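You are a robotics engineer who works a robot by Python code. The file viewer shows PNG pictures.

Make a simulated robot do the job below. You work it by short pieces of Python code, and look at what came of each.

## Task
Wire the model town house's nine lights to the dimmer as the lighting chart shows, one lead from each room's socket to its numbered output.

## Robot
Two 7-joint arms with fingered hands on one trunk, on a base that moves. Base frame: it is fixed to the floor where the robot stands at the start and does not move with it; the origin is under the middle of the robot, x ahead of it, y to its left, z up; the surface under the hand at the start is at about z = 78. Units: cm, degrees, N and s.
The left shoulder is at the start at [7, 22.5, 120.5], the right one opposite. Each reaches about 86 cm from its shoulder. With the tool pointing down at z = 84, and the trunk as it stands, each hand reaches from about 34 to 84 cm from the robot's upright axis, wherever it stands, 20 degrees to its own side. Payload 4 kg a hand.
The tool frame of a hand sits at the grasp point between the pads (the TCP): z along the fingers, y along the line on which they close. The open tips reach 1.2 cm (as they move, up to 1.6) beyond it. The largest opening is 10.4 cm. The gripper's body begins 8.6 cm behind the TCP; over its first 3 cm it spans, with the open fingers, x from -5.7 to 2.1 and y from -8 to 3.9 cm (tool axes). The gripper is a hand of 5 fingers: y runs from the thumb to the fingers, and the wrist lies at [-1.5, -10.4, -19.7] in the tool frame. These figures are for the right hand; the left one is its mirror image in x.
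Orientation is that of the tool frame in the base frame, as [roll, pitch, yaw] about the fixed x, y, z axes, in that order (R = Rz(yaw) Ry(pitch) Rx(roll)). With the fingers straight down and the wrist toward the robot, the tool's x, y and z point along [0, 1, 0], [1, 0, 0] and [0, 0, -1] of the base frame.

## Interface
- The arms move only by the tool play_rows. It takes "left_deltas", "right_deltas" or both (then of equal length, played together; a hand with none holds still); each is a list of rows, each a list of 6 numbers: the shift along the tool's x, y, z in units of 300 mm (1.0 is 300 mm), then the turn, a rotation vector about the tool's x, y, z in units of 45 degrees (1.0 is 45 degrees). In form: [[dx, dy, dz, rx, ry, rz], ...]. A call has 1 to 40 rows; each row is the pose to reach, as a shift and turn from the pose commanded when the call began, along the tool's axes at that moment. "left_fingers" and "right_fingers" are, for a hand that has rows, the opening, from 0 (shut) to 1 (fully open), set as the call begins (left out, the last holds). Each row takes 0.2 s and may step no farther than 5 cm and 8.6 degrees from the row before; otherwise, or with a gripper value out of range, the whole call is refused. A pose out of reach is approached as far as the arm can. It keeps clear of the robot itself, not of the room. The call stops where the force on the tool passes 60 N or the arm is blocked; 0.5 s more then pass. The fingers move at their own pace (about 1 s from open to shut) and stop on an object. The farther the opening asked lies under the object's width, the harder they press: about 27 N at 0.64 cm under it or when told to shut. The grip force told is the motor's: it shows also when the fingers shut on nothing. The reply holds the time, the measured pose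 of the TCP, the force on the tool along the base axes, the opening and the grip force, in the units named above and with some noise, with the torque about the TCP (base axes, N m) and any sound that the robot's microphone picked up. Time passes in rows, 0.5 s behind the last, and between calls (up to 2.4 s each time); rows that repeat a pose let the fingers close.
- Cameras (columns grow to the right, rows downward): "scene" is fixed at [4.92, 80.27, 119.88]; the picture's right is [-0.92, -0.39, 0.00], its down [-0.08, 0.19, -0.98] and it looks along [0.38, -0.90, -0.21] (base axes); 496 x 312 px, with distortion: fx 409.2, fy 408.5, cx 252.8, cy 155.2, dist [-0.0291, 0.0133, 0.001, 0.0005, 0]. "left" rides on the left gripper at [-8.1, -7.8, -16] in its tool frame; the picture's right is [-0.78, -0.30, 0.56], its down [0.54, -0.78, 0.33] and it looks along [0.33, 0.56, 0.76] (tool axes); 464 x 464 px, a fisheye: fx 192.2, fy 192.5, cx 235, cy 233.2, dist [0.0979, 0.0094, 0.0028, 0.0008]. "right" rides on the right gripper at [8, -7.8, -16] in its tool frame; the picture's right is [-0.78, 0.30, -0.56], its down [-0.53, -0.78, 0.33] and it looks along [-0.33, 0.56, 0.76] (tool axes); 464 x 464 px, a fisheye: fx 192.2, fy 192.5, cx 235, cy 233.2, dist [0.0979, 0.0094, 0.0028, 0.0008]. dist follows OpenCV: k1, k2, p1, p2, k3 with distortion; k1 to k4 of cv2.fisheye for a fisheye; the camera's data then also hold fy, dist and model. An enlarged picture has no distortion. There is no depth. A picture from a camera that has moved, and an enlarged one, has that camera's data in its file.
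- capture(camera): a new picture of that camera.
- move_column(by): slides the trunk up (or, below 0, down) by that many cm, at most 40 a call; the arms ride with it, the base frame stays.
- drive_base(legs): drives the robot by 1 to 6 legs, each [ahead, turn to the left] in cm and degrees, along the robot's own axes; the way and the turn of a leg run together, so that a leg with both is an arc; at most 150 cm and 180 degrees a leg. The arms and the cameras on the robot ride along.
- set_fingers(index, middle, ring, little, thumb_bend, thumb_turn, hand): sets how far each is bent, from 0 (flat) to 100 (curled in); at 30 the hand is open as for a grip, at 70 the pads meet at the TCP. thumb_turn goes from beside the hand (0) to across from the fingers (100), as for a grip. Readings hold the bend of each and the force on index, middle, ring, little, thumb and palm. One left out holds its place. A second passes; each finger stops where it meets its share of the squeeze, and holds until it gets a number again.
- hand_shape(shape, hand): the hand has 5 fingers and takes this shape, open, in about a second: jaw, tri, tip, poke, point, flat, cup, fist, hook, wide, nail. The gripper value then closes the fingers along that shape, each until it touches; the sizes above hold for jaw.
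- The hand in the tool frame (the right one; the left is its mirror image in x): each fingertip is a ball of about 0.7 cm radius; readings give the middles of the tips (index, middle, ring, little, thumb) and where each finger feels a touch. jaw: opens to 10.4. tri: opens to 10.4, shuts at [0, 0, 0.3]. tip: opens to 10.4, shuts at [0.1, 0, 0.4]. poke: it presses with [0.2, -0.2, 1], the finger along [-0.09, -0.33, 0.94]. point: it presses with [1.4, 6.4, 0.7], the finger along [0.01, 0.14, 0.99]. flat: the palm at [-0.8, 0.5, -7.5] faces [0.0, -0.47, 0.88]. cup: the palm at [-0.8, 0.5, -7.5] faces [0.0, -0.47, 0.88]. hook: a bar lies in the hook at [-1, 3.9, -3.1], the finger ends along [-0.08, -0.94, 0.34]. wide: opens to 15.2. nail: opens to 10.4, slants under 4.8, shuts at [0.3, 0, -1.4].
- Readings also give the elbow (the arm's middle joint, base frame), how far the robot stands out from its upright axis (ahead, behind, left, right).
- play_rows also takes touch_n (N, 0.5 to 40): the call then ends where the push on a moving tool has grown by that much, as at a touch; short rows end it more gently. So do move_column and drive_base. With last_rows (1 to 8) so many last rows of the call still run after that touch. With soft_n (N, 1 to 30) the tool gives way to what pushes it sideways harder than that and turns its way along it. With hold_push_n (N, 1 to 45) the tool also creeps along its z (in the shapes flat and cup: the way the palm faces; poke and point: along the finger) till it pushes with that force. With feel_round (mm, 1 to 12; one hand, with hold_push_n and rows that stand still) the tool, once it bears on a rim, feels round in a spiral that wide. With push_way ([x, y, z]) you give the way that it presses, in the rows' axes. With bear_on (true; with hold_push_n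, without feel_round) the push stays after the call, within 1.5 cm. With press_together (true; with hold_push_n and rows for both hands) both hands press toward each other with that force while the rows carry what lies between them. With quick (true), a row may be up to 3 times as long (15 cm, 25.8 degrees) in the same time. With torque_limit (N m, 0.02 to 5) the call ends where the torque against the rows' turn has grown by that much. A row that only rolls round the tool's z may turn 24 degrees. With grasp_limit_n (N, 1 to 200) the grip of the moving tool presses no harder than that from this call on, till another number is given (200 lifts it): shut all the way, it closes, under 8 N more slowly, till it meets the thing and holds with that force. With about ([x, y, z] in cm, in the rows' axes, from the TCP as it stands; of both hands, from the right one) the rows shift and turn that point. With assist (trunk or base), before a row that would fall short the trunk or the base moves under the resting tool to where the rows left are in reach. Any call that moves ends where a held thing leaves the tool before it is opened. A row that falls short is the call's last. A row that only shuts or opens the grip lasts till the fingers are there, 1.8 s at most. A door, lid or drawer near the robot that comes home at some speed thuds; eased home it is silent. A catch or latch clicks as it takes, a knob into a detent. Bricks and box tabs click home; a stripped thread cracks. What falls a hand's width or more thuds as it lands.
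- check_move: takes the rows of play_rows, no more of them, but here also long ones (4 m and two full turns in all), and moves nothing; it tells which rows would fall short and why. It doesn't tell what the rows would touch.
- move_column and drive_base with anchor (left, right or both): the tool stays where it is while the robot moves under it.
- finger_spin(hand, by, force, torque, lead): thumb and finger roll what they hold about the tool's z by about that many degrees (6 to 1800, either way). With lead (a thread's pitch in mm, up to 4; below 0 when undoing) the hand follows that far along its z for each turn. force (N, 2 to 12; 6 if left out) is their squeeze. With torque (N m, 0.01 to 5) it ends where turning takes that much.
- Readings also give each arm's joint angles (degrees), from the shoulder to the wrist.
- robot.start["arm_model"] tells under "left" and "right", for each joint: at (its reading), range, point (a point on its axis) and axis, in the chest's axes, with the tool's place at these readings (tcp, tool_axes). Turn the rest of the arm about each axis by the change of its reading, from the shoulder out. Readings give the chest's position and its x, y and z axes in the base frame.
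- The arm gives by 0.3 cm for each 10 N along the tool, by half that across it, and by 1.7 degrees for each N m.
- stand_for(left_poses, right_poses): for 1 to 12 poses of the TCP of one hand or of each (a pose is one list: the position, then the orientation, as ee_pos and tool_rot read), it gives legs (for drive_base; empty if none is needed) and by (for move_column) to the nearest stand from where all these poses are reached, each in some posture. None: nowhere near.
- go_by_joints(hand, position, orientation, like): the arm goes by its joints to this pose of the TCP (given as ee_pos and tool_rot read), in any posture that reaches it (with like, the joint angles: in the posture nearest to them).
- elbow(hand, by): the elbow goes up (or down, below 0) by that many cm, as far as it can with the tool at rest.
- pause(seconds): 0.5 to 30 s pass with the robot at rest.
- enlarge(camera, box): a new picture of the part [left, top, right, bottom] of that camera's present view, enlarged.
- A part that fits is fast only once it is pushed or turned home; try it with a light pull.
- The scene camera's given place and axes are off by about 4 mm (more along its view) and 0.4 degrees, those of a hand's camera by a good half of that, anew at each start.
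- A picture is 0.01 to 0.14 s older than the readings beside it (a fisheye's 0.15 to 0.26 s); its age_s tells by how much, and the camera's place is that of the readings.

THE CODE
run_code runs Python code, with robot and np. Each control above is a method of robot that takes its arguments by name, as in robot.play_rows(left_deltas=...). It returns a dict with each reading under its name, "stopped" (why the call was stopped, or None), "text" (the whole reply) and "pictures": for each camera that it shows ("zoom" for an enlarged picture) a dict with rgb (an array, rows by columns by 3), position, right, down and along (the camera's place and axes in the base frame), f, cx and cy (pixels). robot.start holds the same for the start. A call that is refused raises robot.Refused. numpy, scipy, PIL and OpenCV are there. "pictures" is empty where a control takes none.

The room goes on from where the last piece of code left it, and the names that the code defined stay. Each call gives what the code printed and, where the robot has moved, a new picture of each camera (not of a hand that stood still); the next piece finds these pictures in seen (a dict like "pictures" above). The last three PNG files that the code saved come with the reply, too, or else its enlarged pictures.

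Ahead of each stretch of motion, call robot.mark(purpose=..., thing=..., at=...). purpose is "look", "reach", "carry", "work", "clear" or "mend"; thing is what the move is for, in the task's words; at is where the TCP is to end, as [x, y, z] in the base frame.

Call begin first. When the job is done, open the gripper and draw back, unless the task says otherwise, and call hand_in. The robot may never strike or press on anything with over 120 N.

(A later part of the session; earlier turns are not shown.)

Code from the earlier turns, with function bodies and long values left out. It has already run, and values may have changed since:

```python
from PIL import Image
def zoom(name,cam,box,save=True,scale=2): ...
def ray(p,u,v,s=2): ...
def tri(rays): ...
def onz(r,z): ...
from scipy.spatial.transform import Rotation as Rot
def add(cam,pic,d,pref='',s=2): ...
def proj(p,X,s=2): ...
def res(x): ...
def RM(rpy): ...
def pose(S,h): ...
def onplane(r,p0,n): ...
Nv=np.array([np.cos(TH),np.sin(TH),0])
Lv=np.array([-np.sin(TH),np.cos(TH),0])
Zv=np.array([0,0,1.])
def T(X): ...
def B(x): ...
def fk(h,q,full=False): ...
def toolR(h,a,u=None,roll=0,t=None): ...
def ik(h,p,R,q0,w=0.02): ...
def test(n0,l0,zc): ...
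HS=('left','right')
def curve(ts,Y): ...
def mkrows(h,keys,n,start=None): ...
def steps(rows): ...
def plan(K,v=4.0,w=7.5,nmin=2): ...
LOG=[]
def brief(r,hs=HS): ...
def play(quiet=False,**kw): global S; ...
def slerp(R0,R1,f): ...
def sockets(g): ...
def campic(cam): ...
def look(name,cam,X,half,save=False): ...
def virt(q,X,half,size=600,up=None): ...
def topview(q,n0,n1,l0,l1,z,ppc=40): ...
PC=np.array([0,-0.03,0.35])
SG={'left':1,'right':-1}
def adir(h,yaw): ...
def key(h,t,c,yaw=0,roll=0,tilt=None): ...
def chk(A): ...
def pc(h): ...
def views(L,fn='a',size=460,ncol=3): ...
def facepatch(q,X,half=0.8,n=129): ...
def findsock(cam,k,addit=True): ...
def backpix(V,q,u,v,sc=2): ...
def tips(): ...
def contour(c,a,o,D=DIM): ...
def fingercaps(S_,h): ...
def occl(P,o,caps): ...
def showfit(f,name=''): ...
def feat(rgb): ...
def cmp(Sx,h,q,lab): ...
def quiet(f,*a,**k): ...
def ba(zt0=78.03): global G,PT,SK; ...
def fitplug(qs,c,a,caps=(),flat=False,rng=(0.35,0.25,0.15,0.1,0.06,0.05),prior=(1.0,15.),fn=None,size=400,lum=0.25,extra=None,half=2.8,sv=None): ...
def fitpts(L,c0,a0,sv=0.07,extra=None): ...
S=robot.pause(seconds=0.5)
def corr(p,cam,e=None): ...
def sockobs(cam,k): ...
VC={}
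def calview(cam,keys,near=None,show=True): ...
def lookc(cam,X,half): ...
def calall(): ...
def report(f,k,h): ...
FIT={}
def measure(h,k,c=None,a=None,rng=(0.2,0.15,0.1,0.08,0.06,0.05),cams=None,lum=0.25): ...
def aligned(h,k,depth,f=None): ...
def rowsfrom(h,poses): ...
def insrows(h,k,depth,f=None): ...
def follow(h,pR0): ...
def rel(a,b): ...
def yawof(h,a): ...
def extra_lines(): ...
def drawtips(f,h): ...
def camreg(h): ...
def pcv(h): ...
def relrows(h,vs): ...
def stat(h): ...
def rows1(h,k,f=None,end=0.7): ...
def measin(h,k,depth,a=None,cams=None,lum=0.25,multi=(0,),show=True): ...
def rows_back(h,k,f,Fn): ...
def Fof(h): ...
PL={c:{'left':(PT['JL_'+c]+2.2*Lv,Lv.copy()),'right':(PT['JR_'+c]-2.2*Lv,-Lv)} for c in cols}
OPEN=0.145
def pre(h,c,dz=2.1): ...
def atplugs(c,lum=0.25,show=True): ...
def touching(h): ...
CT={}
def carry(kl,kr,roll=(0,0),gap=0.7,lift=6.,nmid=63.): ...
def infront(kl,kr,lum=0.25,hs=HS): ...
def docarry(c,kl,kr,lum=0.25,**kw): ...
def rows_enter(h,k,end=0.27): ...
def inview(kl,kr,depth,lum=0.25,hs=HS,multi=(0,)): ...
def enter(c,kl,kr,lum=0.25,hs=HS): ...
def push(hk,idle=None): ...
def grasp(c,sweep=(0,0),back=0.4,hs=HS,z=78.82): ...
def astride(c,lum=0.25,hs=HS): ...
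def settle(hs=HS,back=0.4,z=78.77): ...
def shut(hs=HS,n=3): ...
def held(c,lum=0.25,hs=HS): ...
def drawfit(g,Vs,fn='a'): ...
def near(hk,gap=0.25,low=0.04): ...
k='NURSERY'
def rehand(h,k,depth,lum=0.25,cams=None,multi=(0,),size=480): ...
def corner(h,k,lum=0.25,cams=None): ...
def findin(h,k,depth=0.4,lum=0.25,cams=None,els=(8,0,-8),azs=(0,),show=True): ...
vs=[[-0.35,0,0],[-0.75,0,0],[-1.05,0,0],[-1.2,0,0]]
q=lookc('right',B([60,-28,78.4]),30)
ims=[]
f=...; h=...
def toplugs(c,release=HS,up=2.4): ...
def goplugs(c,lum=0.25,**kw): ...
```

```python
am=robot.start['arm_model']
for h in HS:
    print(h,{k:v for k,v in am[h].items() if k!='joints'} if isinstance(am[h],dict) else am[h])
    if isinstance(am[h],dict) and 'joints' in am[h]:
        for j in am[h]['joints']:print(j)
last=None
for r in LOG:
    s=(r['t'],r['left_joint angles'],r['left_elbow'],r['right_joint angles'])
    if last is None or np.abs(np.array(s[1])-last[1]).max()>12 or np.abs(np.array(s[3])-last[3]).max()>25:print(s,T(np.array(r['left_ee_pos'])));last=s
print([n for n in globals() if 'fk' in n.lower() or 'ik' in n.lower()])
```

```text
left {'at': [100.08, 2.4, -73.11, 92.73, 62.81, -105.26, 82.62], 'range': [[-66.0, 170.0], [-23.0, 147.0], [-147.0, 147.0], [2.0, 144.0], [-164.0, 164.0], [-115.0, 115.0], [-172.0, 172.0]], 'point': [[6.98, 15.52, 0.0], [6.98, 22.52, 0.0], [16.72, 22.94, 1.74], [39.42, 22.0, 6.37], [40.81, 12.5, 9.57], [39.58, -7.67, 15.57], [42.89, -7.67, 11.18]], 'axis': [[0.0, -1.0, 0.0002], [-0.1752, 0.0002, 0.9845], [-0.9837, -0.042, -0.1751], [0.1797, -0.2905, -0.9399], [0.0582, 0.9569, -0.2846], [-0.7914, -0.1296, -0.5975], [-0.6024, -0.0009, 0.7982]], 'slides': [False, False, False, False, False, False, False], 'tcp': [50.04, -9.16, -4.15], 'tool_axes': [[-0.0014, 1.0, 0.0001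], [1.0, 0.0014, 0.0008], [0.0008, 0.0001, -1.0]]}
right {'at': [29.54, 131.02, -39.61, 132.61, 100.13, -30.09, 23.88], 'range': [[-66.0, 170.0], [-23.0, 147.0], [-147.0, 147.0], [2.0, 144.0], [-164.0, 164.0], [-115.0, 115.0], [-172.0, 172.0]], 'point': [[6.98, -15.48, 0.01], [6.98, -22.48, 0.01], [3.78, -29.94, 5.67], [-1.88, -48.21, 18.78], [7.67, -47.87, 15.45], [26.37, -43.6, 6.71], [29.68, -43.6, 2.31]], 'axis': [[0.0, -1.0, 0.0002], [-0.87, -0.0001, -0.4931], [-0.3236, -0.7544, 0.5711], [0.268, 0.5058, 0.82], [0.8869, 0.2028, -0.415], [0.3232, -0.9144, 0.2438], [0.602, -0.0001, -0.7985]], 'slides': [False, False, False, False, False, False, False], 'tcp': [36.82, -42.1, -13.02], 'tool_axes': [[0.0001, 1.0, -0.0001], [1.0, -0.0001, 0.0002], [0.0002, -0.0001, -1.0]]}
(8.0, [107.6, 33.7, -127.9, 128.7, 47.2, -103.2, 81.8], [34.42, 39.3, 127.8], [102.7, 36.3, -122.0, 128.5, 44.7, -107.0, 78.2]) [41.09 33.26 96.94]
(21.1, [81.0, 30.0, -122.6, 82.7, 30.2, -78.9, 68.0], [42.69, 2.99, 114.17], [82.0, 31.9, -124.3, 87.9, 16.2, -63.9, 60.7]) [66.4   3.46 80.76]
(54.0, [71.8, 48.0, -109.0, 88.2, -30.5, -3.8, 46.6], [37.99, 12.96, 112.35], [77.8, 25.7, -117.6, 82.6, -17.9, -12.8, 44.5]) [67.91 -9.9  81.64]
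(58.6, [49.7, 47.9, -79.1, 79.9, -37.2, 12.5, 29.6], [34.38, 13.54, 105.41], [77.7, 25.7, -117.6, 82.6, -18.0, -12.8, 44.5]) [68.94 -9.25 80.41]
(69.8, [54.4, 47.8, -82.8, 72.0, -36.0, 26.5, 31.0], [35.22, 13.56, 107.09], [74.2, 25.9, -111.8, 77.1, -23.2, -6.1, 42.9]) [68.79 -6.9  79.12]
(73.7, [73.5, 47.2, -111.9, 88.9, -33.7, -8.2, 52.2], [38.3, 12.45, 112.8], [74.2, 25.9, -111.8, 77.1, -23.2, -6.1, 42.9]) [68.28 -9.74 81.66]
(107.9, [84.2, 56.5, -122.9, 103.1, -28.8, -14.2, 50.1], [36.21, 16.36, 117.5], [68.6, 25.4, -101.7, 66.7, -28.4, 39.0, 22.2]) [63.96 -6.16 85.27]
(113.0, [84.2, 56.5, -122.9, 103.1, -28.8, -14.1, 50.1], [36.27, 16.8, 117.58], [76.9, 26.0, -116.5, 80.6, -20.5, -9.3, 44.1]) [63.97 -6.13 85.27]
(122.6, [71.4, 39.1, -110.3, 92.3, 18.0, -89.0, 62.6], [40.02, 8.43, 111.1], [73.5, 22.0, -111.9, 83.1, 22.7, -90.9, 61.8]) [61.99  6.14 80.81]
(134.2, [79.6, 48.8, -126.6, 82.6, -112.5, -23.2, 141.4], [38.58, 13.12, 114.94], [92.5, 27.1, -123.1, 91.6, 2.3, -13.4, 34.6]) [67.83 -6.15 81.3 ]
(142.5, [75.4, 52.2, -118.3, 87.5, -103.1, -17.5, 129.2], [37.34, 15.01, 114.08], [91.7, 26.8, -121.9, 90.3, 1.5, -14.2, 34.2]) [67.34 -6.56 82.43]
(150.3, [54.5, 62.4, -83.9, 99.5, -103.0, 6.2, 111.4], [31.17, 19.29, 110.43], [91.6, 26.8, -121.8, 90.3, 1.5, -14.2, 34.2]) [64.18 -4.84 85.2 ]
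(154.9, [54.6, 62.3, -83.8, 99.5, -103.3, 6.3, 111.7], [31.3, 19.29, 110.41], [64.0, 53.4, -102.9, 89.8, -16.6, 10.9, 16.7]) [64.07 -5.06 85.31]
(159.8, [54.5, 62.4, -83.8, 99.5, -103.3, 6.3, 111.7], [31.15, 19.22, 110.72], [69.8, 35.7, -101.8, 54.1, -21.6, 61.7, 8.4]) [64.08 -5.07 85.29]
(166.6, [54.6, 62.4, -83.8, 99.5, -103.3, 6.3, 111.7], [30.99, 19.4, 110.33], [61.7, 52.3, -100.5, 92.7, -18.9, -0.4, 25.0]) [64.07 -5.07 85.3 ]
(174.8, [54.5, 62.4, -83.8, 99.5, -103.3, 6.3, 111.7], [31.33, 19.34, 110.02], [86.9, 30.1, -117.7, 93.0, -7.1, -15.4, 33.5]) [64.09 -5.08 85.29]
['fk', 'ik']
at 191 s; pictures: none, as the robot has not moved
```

```python
K=toplugs('purple',release=('right',));h='left';c0=T(pc(h))
for tl in(56,60,64):
  for t1,y1 in((0.15,87),(0.2,82)):
    K2=dict(K);K2[h]=[key(h,t1,c0+[-0.8,0.4,0.8],y1,tilt=tl),key(h,0.6,[61,-0.3,85.3],42,tilt=57),K[h][-1]]
    A=plan(K2,v=4.0,w=8.3);print(tl,t1,y1,end=' ');chk(A)
```

```text
56 0.15 87 18 rows; left hand would fall short: row 9, 10, 11, 12, 13, 14, 15, 16, 17, 18 (row 9: joint 5 at its end (1 is at the shoulder); short by 0.5 cm and 5.0 degrees; another posture of the arm reaches the last pose; with assist the robot looks for a place from which the rows are in reach)
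left fingertips at the last pose, as now bent (base frame): [[60.1, -6.4, 80.9], [57.9, -9.8, 84.6], [57.5, -9.4, 86.5], [57.5, -9.3, 87.7], [57.4, -6.0, 81.0]]
right fingertips at the last pose, as now bent (base frame): [[50.0, -62.6, 80.6], [48.7, -58.0, 85.0], [48.6, -58.4, 86.8], [48.4, -58.7, 88.1], [47.9, -62.6, 80.8]]
56 0.2 82 18 rows; left hand would fall short: row 9, 10, 11, 12, 13, 14, 15, 16, 17, 18 (row 9: the arm would meet the robot's body; short by 0.7 cm and 5.0 degrees; another posture of the arm reaches the last pose; with assist the robot looks for a place from which the rows are in reach)
left fingertips at the last pose, as now bent (base frame): [[60.1, -6.4, 80.9], [57.9, -9.8, 84.6], [57.5, -9.4, 86.5], [57.5, -9.3, 87.7], [57.4, -6.0, 81.0]]
right fingertips at the last pose, as now bent (base frame): [[50.0, -62.6, 80.6], [48.7, -58.0, 85.0], [48.6, -58.4, 86.8], [48.4, -58.7, 88.1], [47.9, -62.6, 80.8]]
60 0.15 87 18 rows; left hand would fall short: row 9, 10, 11, 12, 13, 14, 15, 16, 17, 18 (row 9: the arm would meet the robot's body; short by 0.5 cm and 5.0 degrees; another posture of the arm reaches the last pose; with assist the robot looks for a place from which the rows are in reach)
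left fingertips at the last pose, as now bent (base frame): [[60.1, -6.4, 80.9], [57.9, -9.8, 84.6], [57.5, -9.4, 86.5], [57.5, -9.3, 87.7], [57.4, -6.0, 81.0]]
right fingertips at the last pose, as now bent (base frame): [[50.0, -62.6, 80.6], [48.7, -58.0, 85.0], [48.6, -58.4, 86.8], [48.4, -58.7, 88.1], [47.9, -62.6, 80.8]]
60 0.2 82 18 rows; left hand would fall short: row 9, 10, 11, 12, 13, 14, 15, 16, 17, 18 (row 9: the arm would meet the robot's body; short by 0.6 cm and 5.0 degrees; another posture of the arm reaches the last pose; with assist the robot looks for a place from which the rows are in reach)
left fingertips at the last pose, as now bent (base frame): [[60.1, -6.4, 80.9], [57.9, -9.8, 84.6], [57.5, -9.4, 86.5], [57.5, -9.3, 87.7], [57.4, -6.0, 81.0]]
right fingertips at the last pose, as now bent (base frame): [[50.0, -62.6, 80.6], [48.7, -58.0, 85.0], [48.6, -58.4, 86.8], [48.4, -58.7, 88.1], [47.9, -62.6, 80.8]]
64 0.15 87 18 rows; left hand would fall short: row 9, 10, 11, 12, 13, 14, 15, 16, 17, 18 (row 9: the arm would meet the robot's body; short by 0.5 cm and 4.0 degrees; another posture of the arm reaches the last pose; with assist the robot looks for a place from which the rows are in reach)
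left fingertips at the last pose, as now bent (base frame): [[60.1, -6.4, 80.9], [57.9, -9.8, 84.6], [57.5, -9.4, 86.5], [57.5, -9.3, 87.7], [57.4, -6.0, 81.0]]
right fingertips at the last pose, as now bent (base frame): [[50.0, -62.6, 80.6], [48.7, -58.0, 85.0], [48.6, -58.4, 86.8], [48.4, -58.7, 88.1], [47.9, -62.6, 80.8]]
64 0.2 82 18 rows; left hand would fall short: row 9, 10, 11, 12, 13, 14, 15, 16, 17, 18 (row 9: the arm would meet the robot's body; short by 0.6 cm and 5.0 degrees; another posture of the arm reaches the last pose; with assist the robot looks for a place from which the rows are in reach)
left fingertips at the last pose, as now bent (base frame): [[60.1, -6.4, 80.9], [57.9, -9.8, 84.6], [57.5, -9.4, 86.5], [57.5, -9.3, 87.7], [57.4, -6.0, 81.0]]
right fingertips at the last pose, as now bent (base frame): [[50.0, -62.6, 80.6], [48.7, -58.0, 85.0], [48.6, -58.4, 86.8], [48.4, -58.7, 88.1], [47.9, -62.6, 80.8]]
at 191 s; pictures: scene
```

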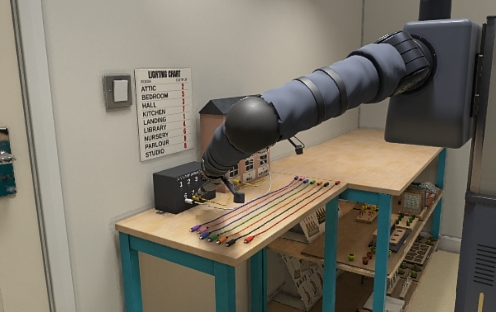

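```python
h='left';q0=np.array(S['left_joint angles']);Cp=np.array(S['chest position']);Ca=np.array(S['chest axes']).T
def FK(h,q):
    p,R,pts,axs=fk(h,q,True);return Cp+Ca@p,Ca@R,Cp+pts@Ca.T,axs@Ca.T
p,R,pts,axs=FK(h,q0);print(q0,T(p),T(pose(S,h)[0]));print('axes 5,6,7',T(axs[4:]),'\npts',T(pts))
t,p1,R1=K['left'][-1]
for dz in (0,):
    q1,err=ik(h,Ca.T@(p1+Zv*dz-Cp),Ca.T@R1,np.array([71.4,39.1,-110.3,92.3,18.0,-89.0,62.6]));print(q1,err)
    for w in np.linspace(0,1,11):
        p,R,pts,axs=FK(h,q0+(q1-q0)*w);print('%.1f'%w,T(p),'cam',T(p+R@np.array([-8.1,-7.8,-16])),'elbow',T(pts[3]))
```

```text
[  54.6   62.4  -83.8   99.5 -103.3    6.3  111.7] [64.15 -4.76 85.33] [64.29 -4.85 85.23]
axes 5,6,7 [[-0.68  0.64  0.37]
 [ 0.64  0.76 -0.13]
 [-0.63  0.61  0.47]] 
pts [[ 11.8  -10.31 120.34]
 [ 12.15  -3.32 120.34]
 [ 16.33   5.26 117.68]
 [ 27.58  24.27 110.64]
 [ 35.37  19.51 106.27]
 [ 49.63   6.12  98.42]
 [ 53.11   2.74  95.83]]
[  70.1    35.   -112.16   95.47   16.61  -98.89   63.95] 0.005399185025290052
0.0 [64.15 -4.76 85.33] cam [46.43  2.71 88.87] elbow [ 27.58  24.27 110.64]
0.1 [65.29 -8.43 87.53] cam [47.17 -1.21 88.88] elbow [ 28.85  23.35 110.19]
0.2 [ 66.81 -10.45  89.52] cam [48.1  -4.78 89.18] elbow [ 30.11  22.37 109.83]
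0.3 [ 68.51 -10.96  90.77] cam [49.24 -7.87 89.57] elbow [ 31.36  21.34 109.56]
0.4 [ 70.04 -10.23  90.95] cam [ 50.52 -10.38  89.81] elbow [ 32.59  20.25 109.38]
0.5 [71.   -8.59 90.  ] cam [ 51.81 -12.29  89.68] elbow [ 33.78  19.11 109.29]
0.6 [71.02 -6.34 88.13] cam [ 52.89 -13.62  89.08] elbow [ 34.95  17.92 109.29]
0.7 [69.83 -3.79 85.76] cam [ 53.56 -14.4   88.  ] elbow [ 36.07  16.69 109.36]
0.8 [67.33 -1.17 83.43] cam [ 53.6  -14.72  86.58] elbow [ 37.15  15.42 109.52]
0.9 [63.66  1.31 81.73] cam [ 52.87 -14.66  85.04] elbow [ 38.18  14.1  109.75]
1.0 [59.12  3.45 81.15] cam [ 51.35 -14.31  83.69] elbow [ 39.15  12.76 110.06]
at 191 s; pictures: none, as the robot has not moved
```

```python
c0=T(pc('left'));h='left'
for tl,ro,y1 in((66,0,90),(62,10,90),(66,12,90),(70,15,90),(58,0,98),(62,8,97),(55,18,90)):
    K2=dict(K);K2[h]=[key(h,0.17,c0+[-1.0,0.4,0.3],y1,roll=ro,tilt=tl),key(h,0.36,c0+[-2.0,1.8,0.4],74,roll=ro*0.8,tilt=tl),key(h,0.68,[60.5,1.0,84.6],36,tilt=57),K[h][-1]]
    A=plan(K2,v=4.0,w=8.3);c=robot.check_move(**A);print(tl,ro,y1,len(A['left_deltas']),c['text'][:110])
```

```text
66 0 90 18 left hand would fall short: row 10, 11, 12, 13, 14, 15, 16, 17, 18 (row 10: the arm would meet the robot's bod
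62 10 90 18 every row is in reach
left fingertips at the last pose, as now bent (base frame): [[60.1, -6.4, 80.9], [57.9, 
66 12 90 18 every row is in reach
left fingertips at the last pose, as now bent (base frame): [[60.1, -6.4, 80.9], [57.9, 
70 15 90 22 every row is in reach
left fingertips at the last pose, as now bent (base frame): [[60.1, -6.4, 80.9], [57.9, 
58 0 98 20 every row is in reach
left fingertips at the last pose, as now bent (base frame): [[60.1, -6.4, 80.9], [57.9, 
62 8 97 20 every row is in reach
left fingertips at the last pose, as now bent (base frame): [[60.1, -6.4, 80.9], [57.9, 
55 18 90 18 every row is in reach
left fingertips at the last pose, as now bent (base frame): [[60.1, -6.4, 80.9], [57.9,
at 191 s; pictures: scene
```

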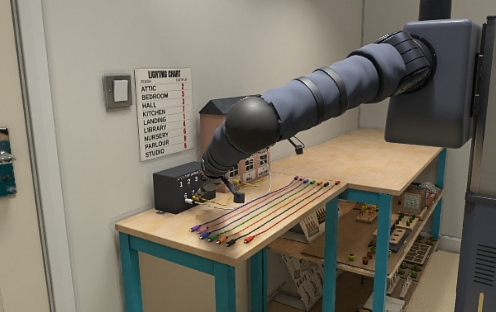

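```python
tl,ro=62,14
K[h]=[key(h,0.17,c0+[-1.0,0.4,0.3],90,roll=ro,tilt=tl),key(h,0.36,c0+[-2.0,1.8,0.4],74,roll=ro*0.8,tilt=tl),key(h,0.68,[60.5,1.0,84.6],36,tilt=57),K[h][-1]]
A=plan(K,v=4.0,w=8.3)
if chk(A):
    robot.mark(purpose='reach',thing='purple lead: both plugs',at=K['right'][-1][1].tolist())
    play(quiet=True,**A,left_fingers=OPEN,right_fingers=OPEN)
    for h in HS:stat(h);print(S[h+'_joint angles'])
    atplugs('purple')
```

```text
18 rows; every row is in reach
None pc [58.89  3.68 81.1 ] F [-0.12  0.08  0.6 ] [0.0, 0.0] [] [[-0.14, 1.38, 0.35], [0.01, -1.48, 0.28]] []
[53.6, 37.6, -88.9, 96.2, 2.0, -102.1, 49.4]
None pc [ 58.69 -53.87  80.6 ] F [0.79 0.74 0.5 ] [0.0, 0.0] [] [[0.08, 1.4, 0.42], [0.0, -1.59, 0.25]] []
[71.4, 31.4, -115.4, 97.9, 9.8, -91.1, 59.4]
left c [59.08  4.19 78.61] az 90.8 el 0.4 sd [0.03 0.04 0.01 0.32 0.2 ] [58, 57] 0.17
   sh [-0.01 -0.   -0.01 -0.06] moved [-0.01 -0.    0.  ] vc 0.025
right c [ 58.99 -54.37  78.61] az -79.0 el 0.4 sd [0.04 0.07 0.01 0.31 0.2 ] [65, 62] 0.16
   sh [ 0.    0.01 -0.   -0.02] moved [ 0.06 -0.14  0.  ] vc 0.025
at 195 s; pictures: scene, right, left, a.png
```

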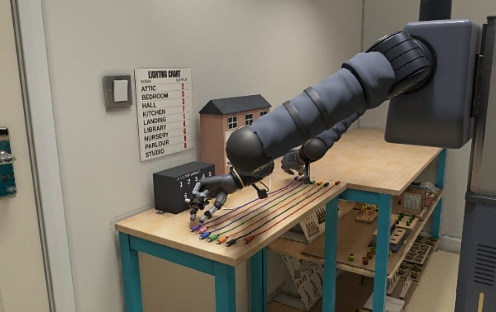

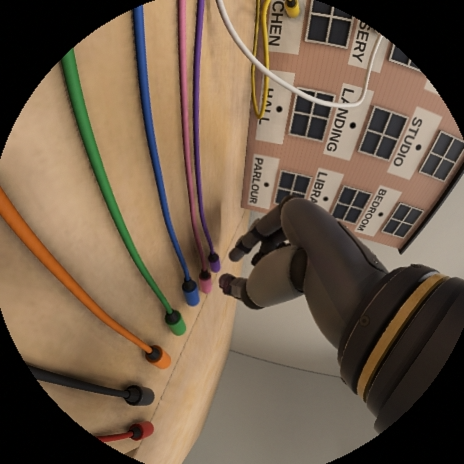

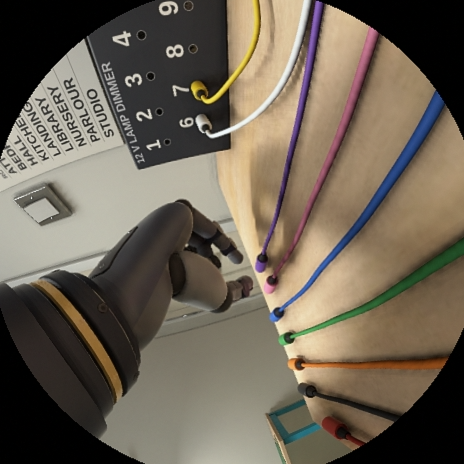

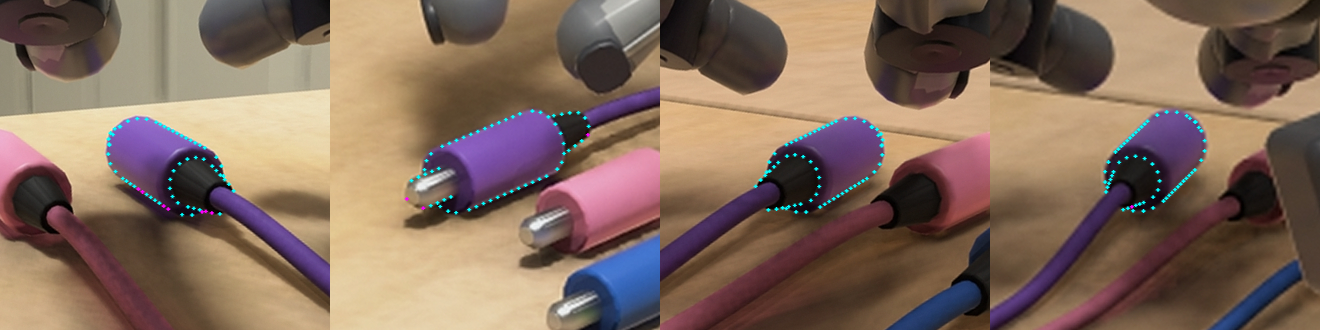

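```python
def grasp(c,nb=None,back=0.4,hs=HS,z=78.8,clear=1.75):
    kw={}
    for h in hs:
        X,a=PL[c][h];a=a.copy();a[2]=0;a/=np.linalg.norm(a);p0,R0=pose(S,h);c0=pcv(h);off=c0-pc(h)
        R1=toolR(h,a);yv=R1[:,1];g=X-back*a;g[2]=z;ty=1.5
        if nb:
            Xn,an=PL[nb][h];d=g-Xn;d[2]=0;D=np.linalg.norm(d-(d@an)*an);y0=ty-D/2;y1=max(y0,ty+clear-D);print(h,'D %.2f y0 %.2f y1 %.2f'%(D,y0,y1))
            pts=[g+yv*y0+Zv*1.5,g+yv*y0+Zv*0.8,g+yv*(y0+0.2*(y1-y0))+Zv*0.4,g+yv*(y0+0.65*(y1-y0))+Zv*0.14,g+yv*y1]
        else:pts=[g+yv*0.05+Zv*z_ for z_ in(1.5,0.85,0.4,0.1,0)]
        pts[0]=0.3*c0+0.7*pts[0]
        kw[h+'_deltas']=rowsfrom(h,[(x-off-R@PC,R) for x,R in zip(pts,[slerp(R0,R1,0.7)]+[R1]*4)])
    play(quiet=True,**kw)
    for h in hs:stat(h)
def astride(c,lum=0.25,hs=HS):
    quiet(calall);caps=fingercaps(S,'left')+fingercaps(S,'right');ims=[]
    for h in hs:
        X,a=PL[c][h];pv=pcv(h);R=pose(S,h)[1];yv=R[:,1];sd=(X-pv)@yv;X0=X+yv*max(0,-0.15-sd)
        qs=[lookc(h,X0,3.8),lookc('scene',X0,4.5)]
        f=fitplug(qs,X0,a,caps=caps,flat=True,size=330,lum=lum,prior=(0.3,6.),rng=(0.3,0.2,0.1,0.08,0.06));FIT[h]=f
        d=f['c']-pv;f['pv']=pv;ah=R[:,2].copy();ah[2]=0
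        print(h,'pinch z %.2f ahead %.2f side %.2f'%(pv[2],d@f['a'],d@yv),'yaw diff %.1f'%(yawof(h,f['a'])-yawof(h,ah)),'moved',T(f['c']-X),f['n'],'touch',touching(h));ims+=f['ims']
    Image.fromarray(np.hstack(ims)).save('a.png')
grasp('purple','pink');astride('purple')
```

```text
left D 2.58 y0 0.21 y1 0.67
right D 2.42 y0 0.29 y1 0.83
None pc [60.11  3.87 78.81] F [0.16 0.84 0.7 ] [1.3, 0.3] [[-0.37, 1.56, 1.2], [-0.51, -1.88, 1.26]] [[-0.14, 1.38, 0.35], [0.01, -1.48, 0.28]] []
None pc [ 59.81 -53.76  78.84] F [-0.77 -0.84  0.  ] [0.0, 0.0] [] [[0.08, 1.4, 0.42], [0.0, -1.59, 0.25]] []
left pinch z 78.74 ahead 0.28 side -0.16 yaw diff 1.4 moved [ 0.67  0.   -0.  ] [36, 36] touch True
right pinch z 78.89 ahead 0.38 side -0.08 yaw diff 1.4 moved [ 0.81  0.12 -0.  ] [46, 47] touch False
at 196 s; pictures: scene, right, left, a.png
```

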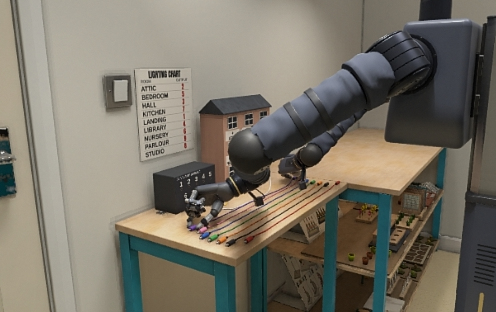

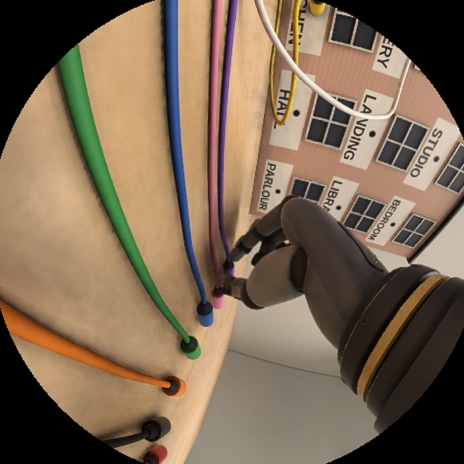

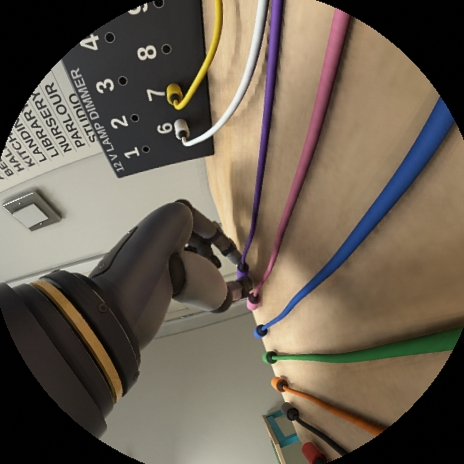

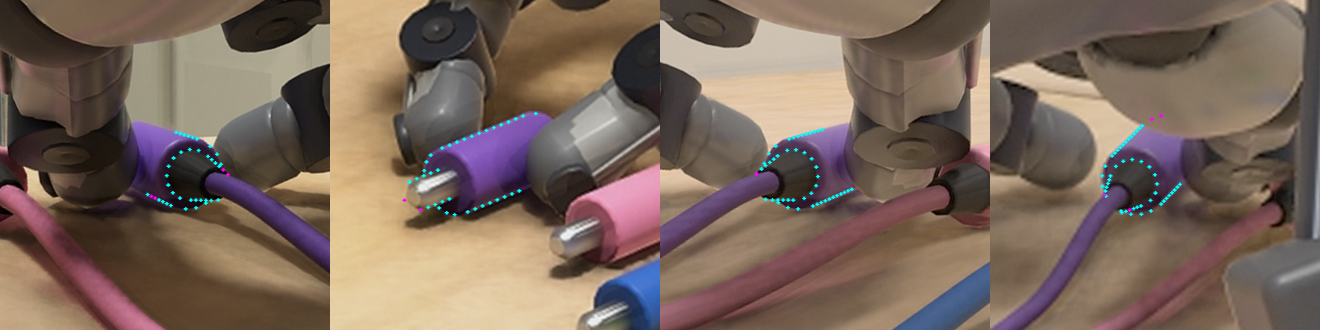

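```python
def shut(hs=HS,z=78.75,back=0.42):
    kw={}
    for h in hs:
        f=FIT[h];d=f['c']-back*f['a']-f['pv'];al=(d@f['a'])*f['a']*(abs(d@f['a'])>0.12)
        dz=0 if touching(h) and f['pv'][2]<78.84 else min(0,z-f['pv'][2])
        kw[h+'_deltas']=relrows(h,[T(al+Zv*dz)]*4);kw[h+'_fingers']=0
    play(quiet=True,**kw,grasp_limit_n=5)
    for h in hs:stat(h)
shut();held('purple')
```

```text
None pc [59.83  3.69 78.82] F [ 0.11 -0.19  1.17] [4.6, 2.6] [[-0.19, 0.93, 0.83], [-0.17, -0.54, 0.42]] [[-0.1, 1.1, 0.44], [0.01, -1.21, 0.25]] []
None pc [ 59.86 -53.73  78.84] F [-0.1   0.28  2.48] [7.4, 4.9] [[0.21, 0.67, 0.68], [0.07, -0.78, 0.38]] [[0.13, 0.98, 0.49], [0.0, -1.12, 0.29]] []
left ahead 0.36 side 0.01 up -0.16 yaw diff -0.9 [38, 38]
right ahead 0.34 side 0.06 up -0.22 yaw diff 1.2 [37, 34]
at 198 s; pictures: scene, right, left, a.png
```

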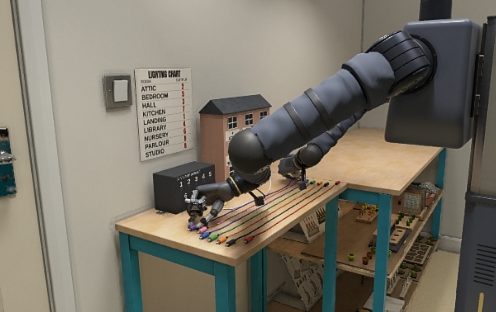

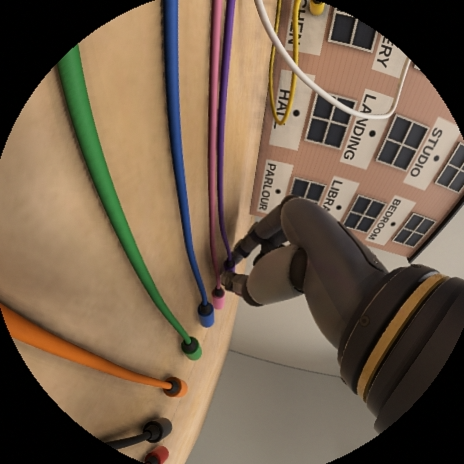

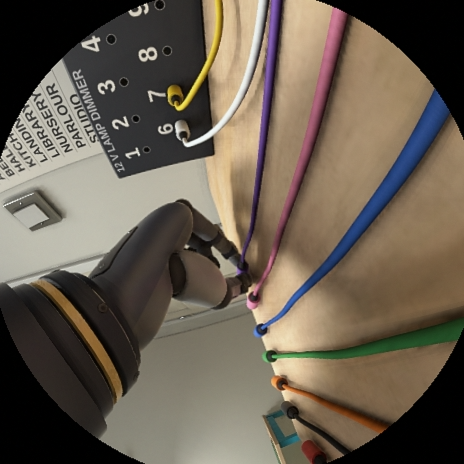

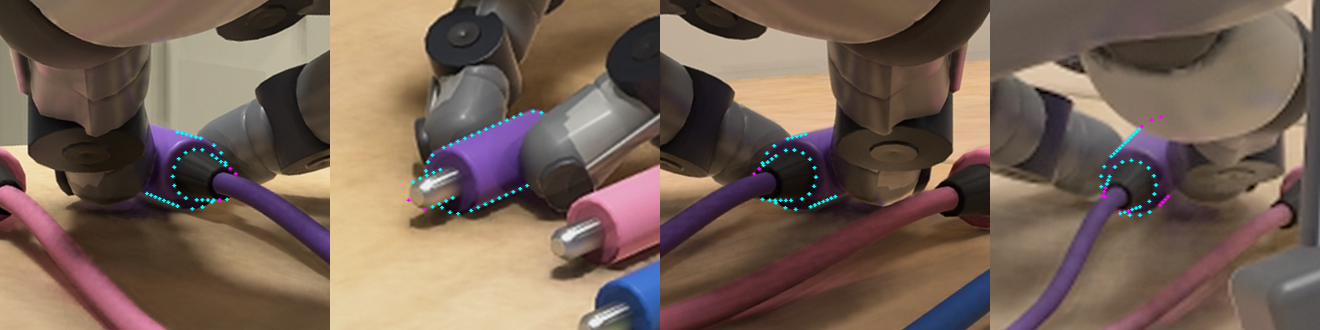

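```python
def carry(kl,kr,roll=(0,0),gap=0.6,lift=6.,nmid=63.):
    K={}
    for h,k,ro in zip(HS,(kl,kr),roll):
        c0=T(pc(h));R0=pose(S,h)[1];f=FIT[h];ct=R0.T@(f['c']-pcv(h)-Zv*0.07);CT[h]=(ct,R0.T@f['a'])
        y0=np.degrees(np.arctan2(R0[:,2]@Nv,SG[h]*R0[:,2]@Lv));ye=90-(yawof(h,f['a'])-y0)*0.7
        R1=toolR(h,adir(h,ye),roll=ro);e=T(SK[k]-(2.15+gap)*Nv-R1@ct)+T(pc(h)-pcv(h))*0.5
        zm=max(c0[2]+lift,0.35*c0[2]+0.65*e[2]+1.5)
        K[h]=[key(h,0.18,[c0[0]+0.3,c0[1]-SG[h]*0.4,c0[2]+3],y0+3),
              key(h,0.56,[min(nmid,0.5*c0[0]+0.5*e[0]),0.45*c0[1]+0.55*e[1],zm],55,roll=ro*.5),
              key(h,0.84,[e[0]-2.0,e[1]+0.06*(c0[1]-e[1]),e[2]+(1.0 if h=='left' else 0.2)],ye-4,roll=ro*.95),key(h,1,e,ye,roll=ro)]
    return K
def infront(kl,kr,lum=0.25,hs=HS,pred=None):
    quiet(calall);ims=[];caps=fingercaps(S,'left')+fingercaps(S,'right')
    for h,k in zip(HS,(kl,kr)):
        if h not in hs:continue
        R=pose(S,h)[1];pv=pcv(h);c,a=pv+R@CT[h][0],R@CT[h][1]
        cams=[h,'right' if h=='left' else 'left']+(['scene'] if h=='left' else [])
        qs=[lookc(cam,c,3.6) for cam in cams]
        f=fitplug(qs,c,a,caps=caps,rng=(0.25,0.15,0.1,0.08,0.06,0.05),size=420,half=2.6,lum=lum,prior=(0.6,6.));f['qs']=qs;FIT[h]=f;f['pv']=pv
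        u=np.cross(R[:,1],f['a'])*SG[h];d=f['c']-pv;a=T(f['a']);CT[h]=(R.T@d,R.T@f['a'])
        print(h,k,'tip->socket',np.round(T(SK[k]-f['c']-2.15*f['a']),2).tolist(),'az %.1f el %.1f'%(np.degrees(np.arctan2(a[1],a[0])),np.degrees(np.arcsin(a[2]))),'ahead %.2f up %.2f side %.2f'%(d@f['a'],d@u,d@R[:,1]),f['n'],'sh',f['sh'],[VC[c][1] for c in cams])
        ims.append(np.hstack(f['ims']+[np.zeros_like(f['ims'][0])]*(3-len(cams))))
    Image.fromarray(np.vstack(ims)).save('a.png')
docarry('purple','D8','STUDIO',roll=(5,0))
for h in HS:print(S[h+'_joint angles'])
```

```text
22 rows; every row is in reach
None pc [ 68.34 -13.08  81.33] F [ 0.71 -0.59  0.1 ] [3.0, 3.1] [[-0.2, 0.67, 0.41], [-0.18, -0.48, 0.41]] [[-0.1, 1.1, 0.44], [-0.05, -1.09, 0.34]] []
None pc [ 68.46 -40.83  98.59] F [ 0.87 -0.36 -0.3 ] [4.1, 4.0] [[0.08, 0.52, 0.39], [0.24, -0.68, 0.36]] [[0.12, 1.01, 0.43], [0.0, -1.12, 0.29]] []
left D8 tip->socket [0.65, 0.0, -0.09] az 2.3 el 2.0 ahead 0.35 up -0.18 side 0.00 [39, 19, 8] sh [ 0.01  0.   -0.   -0.   -0.01 -0.  ] [0.025, 0.025, 0.035]
right STUDIO tip->socket [0.68, -0.24, -0.01] az 2.4 el -0.3 ahead 0.17 up -0.28 side 0.04 [44, 46] sh [-0. -0.  0.  0.] [0.025, 0.025]
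[56.6, 47.2, -90.1, 88.4, -33.6, -4.4, 38.8]
[104.8, 43.4, -125.9, 101.2, 11.8, -7.1, 21.2]
at 203 s; pictures: scene, right, left, a.png
```

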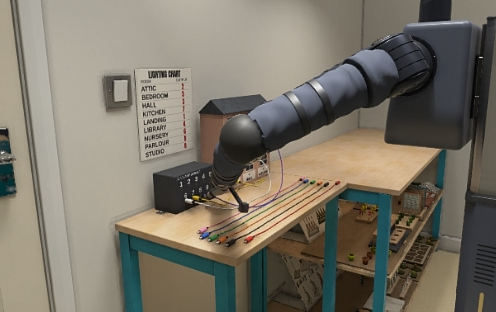

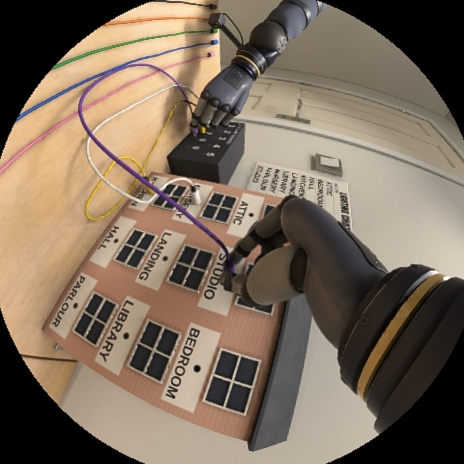

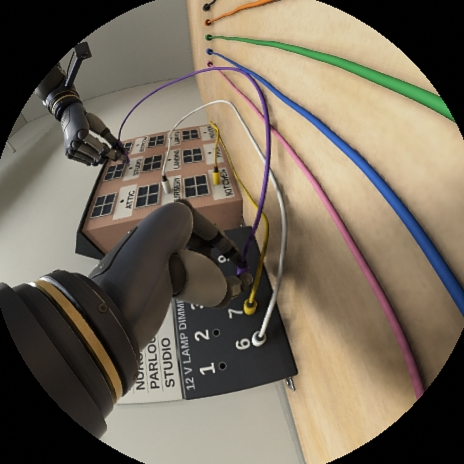

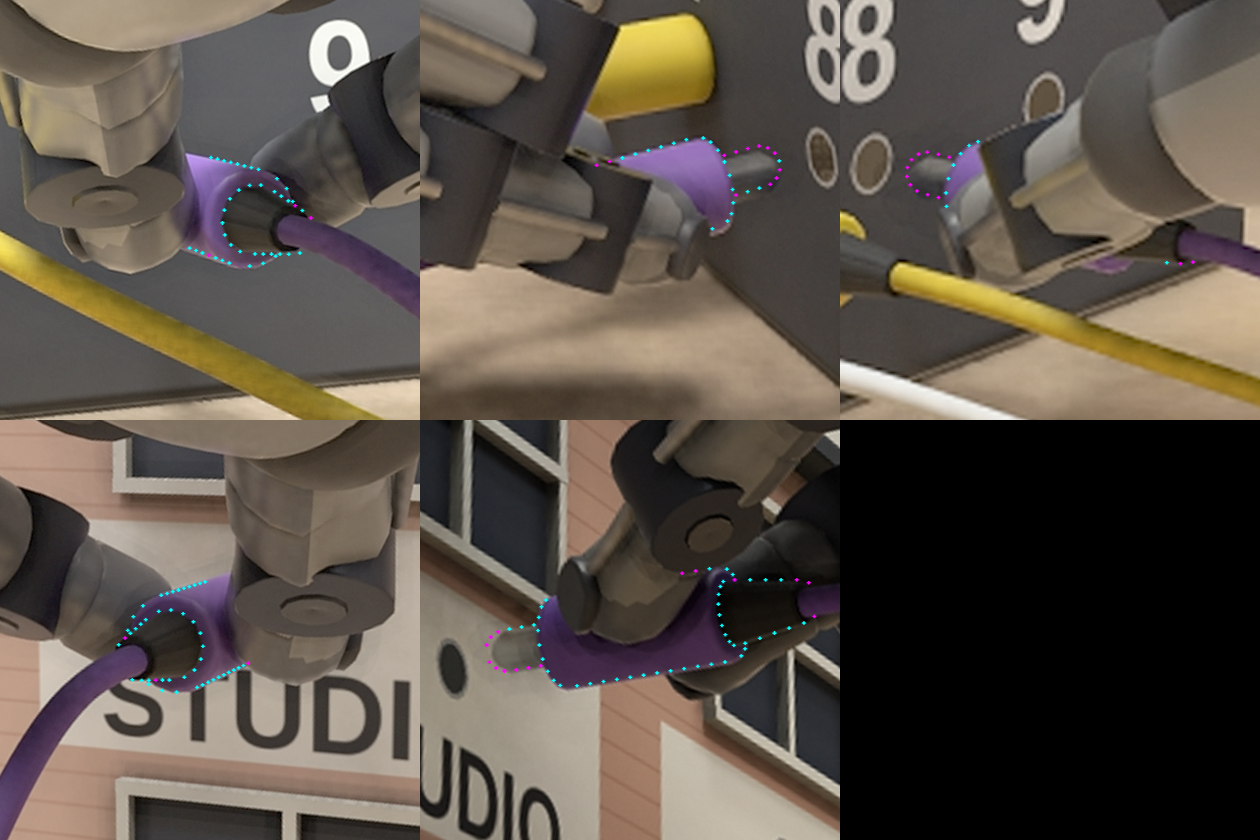

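```python
def near(kl,kr,gap=0.22,low=0.02,hs=HS,rot=0.7):
    kw={}
    for h,k in zip(HS,(kl,kr)):
        if h not in hs:continue
        f=FIT[h];p0,R0=pose(S,h);ax=np.cross(f['a'],Nv);an=np.arcsin(np.linalg.norm(ax))
        Q=Rot.from_rotvec(ax/(np.linalg.norm(ax)+1e-9)*an*(rot if np.degrees(an)>3.2 else 0)).as_matrix()
        tip=f['c']+f['a']*2.15;p1=SK[k]-Nv*gap-Zv*low+Q@(p0-tip);R1=Q@R0
        kw[h+'_deltas']=rowsfrom(h,[(0.4*p0+0.6*p1,slerp(R0,R1,0.65)),(p1,R1)])
    play(quiet=True,**kw)
    for h in hs:stat(h)
def markwork(c,kl,kr):robot.mark(purpose='work',thing='%s lead into output %s and the %s socket'%(c,kl[1],kr.capitalize()),at=aligned('right',kr,0.95)[0].tolist())
markwork('purple','D8','STUDIO');near('D8','STUDIO');infront('D8','STUDIO')
```

```text
None pc [ 68.97 -13.08  81.18] F [ 0.79 -0.48 -0.4 ] [3.0, 3.1] [[-0.25, 0.56, 0.42], [-0.17, -0.47, 0.44]] [[-0.1, 1.1, 0.44], [-0.05, -1.09, 0.34]] []
None pc [ 68.78 -41.21  98.5 ] F [-0.05  0.3  -0.3 ] [4.1, 3.9] [[0.06, 0.48, 0.42], [0.17, -0.74, 0.35]] [[0.12, 1.01, 0.43], [0.0, -1.12, 0.29]] []
left D8 tip->socket [0.14, 0.02, 0.12] az 1.0 el 1.9 ahead 0.35 up -0.18 side 0.04 [38, 19, 6] sh [ 0.    0.01  0.   -0.02  0.01  0.01] [0.025, 0.025, 0.035]
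right STUDIO tip->socket [0.26, 0.08, 0.02] az 2.3 el -0.3 ahead 0.17 up -0.28 side 0.04 [43, 43] sh [ 0. -0.  0. -0.] [0.025, 0.025]
at 204 s; pictures: scene, right, left, a.png
```

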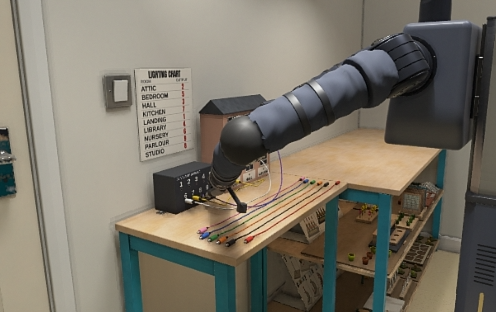

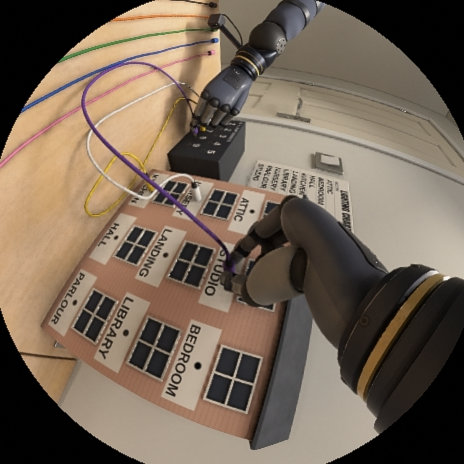

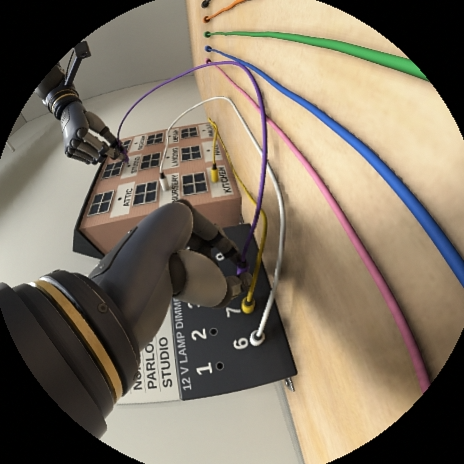

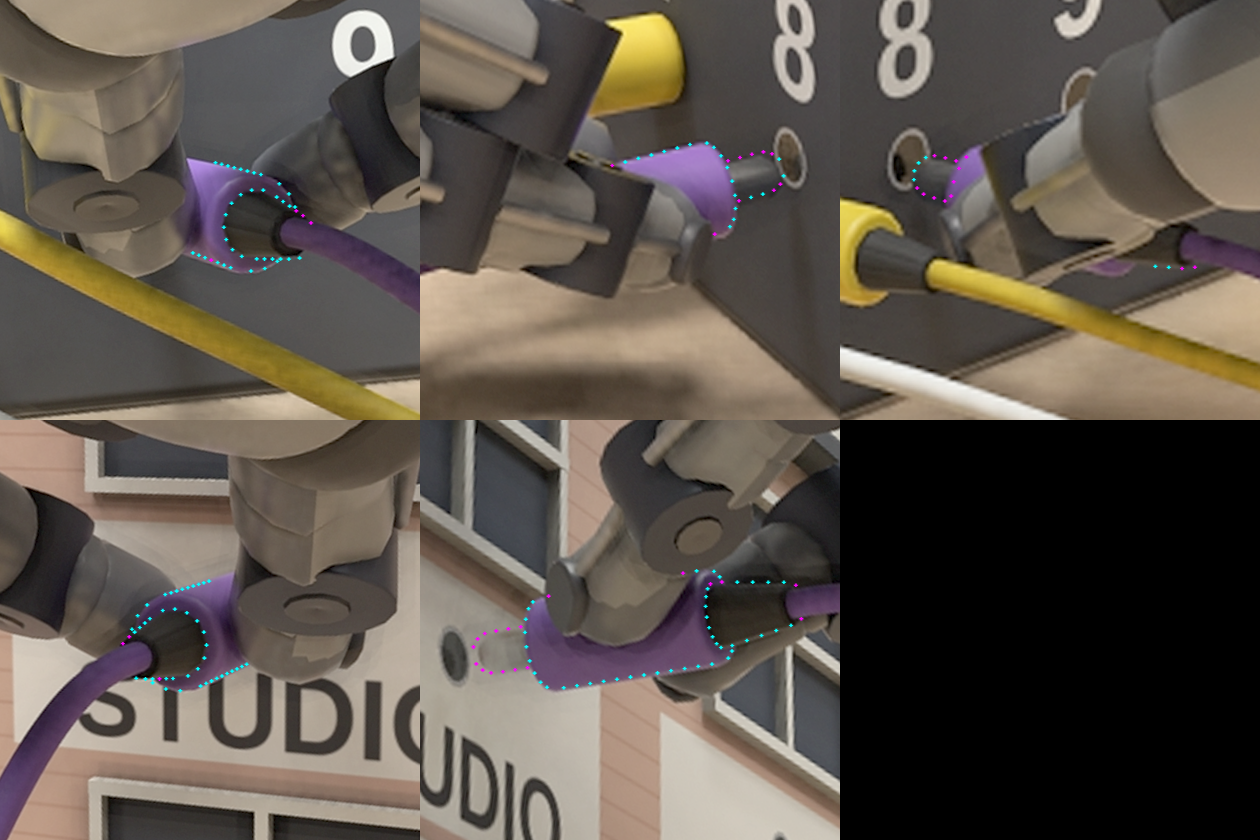

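```python
def enter(kl,kr,lum=0.25,hs=HS,depth=0.88,limit=10.5):
    kw={}
    for h,k in zip(HS,(kl,kr)):
        if h not in hs:continue
        f=FIT[h];d=T(SK[k]-f['c']-2.15*f['a']);cor=np.array([0,d[1]*0.85,d[2]*0.85-0.015]);g=d[0]
        ns=[max(0,g-0.2)*0.5,max(0,g-0.08),g+0.08,g+0.25,g+0.45,g+0.67,g+depth]
        kw[h+'_deltas']=relrows(h,[cor+[n_,0,0] for n_ in ns])
    play(quiet=True,**kw,grasp_limit_n=limit)
    for h in hs:stat(h)
    inside(kl,kr,0.38,lum,hs,els=(1,))
def inside(kl,kr,depth,lum=0.25,hs=HS,els=(0,),azs=(0,)):
    quiet(calall);ims=[]
    for h,k in zip(HS,(kl,kr)):
        if h not in hs:continue
        cams=[h,'right' if h=='left' else 'left']+(['scene'] if h=='left' else [])
        f=findin(h,k,depth,lum,cams=cams,els=els,azs=azs);ims.append(np.hstack(f['ims']+[np.zeros_like(f['ims'][0])]*(3-len(cams))))
    Image.fromarray(np.vstack(ims)).save('a.png')
enter('D8','STUDIO')
```

```text
None pc [ 69.54 -13.2   81.5 ] F [-4.54 -0.76  0.3 ] [9.9, 9.3] [[-0.21, 0.7, 0.4], [-0.2, -0.58, 0.34]] [[-0.12, 0.97, 0.39], [-0.05, -1.09, 0.34]] []
None pc [ 69.58 -41.03  98.58] F [-5.24  0.45 -0.2 ] [11.0, 10.6] [[0.2, 0.49, 0.44], [0.28, -0.61, 0.36]] [[0.18, 0.88, 0.35], [-0.02, -1.12, 0.35]] []
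left D8 depth 0.34 az 3.0 el 2.1 ahead 0.20 up -0.23 side -0.02 [38, 17, 6] [61]
right STUDIO depth 0.37 az 1.0 el 0.8 ahead 0.11 up -0.29 side -0.01 [45, 41] [86]
at 205 s; pictures: scene, right, left, a.png
```

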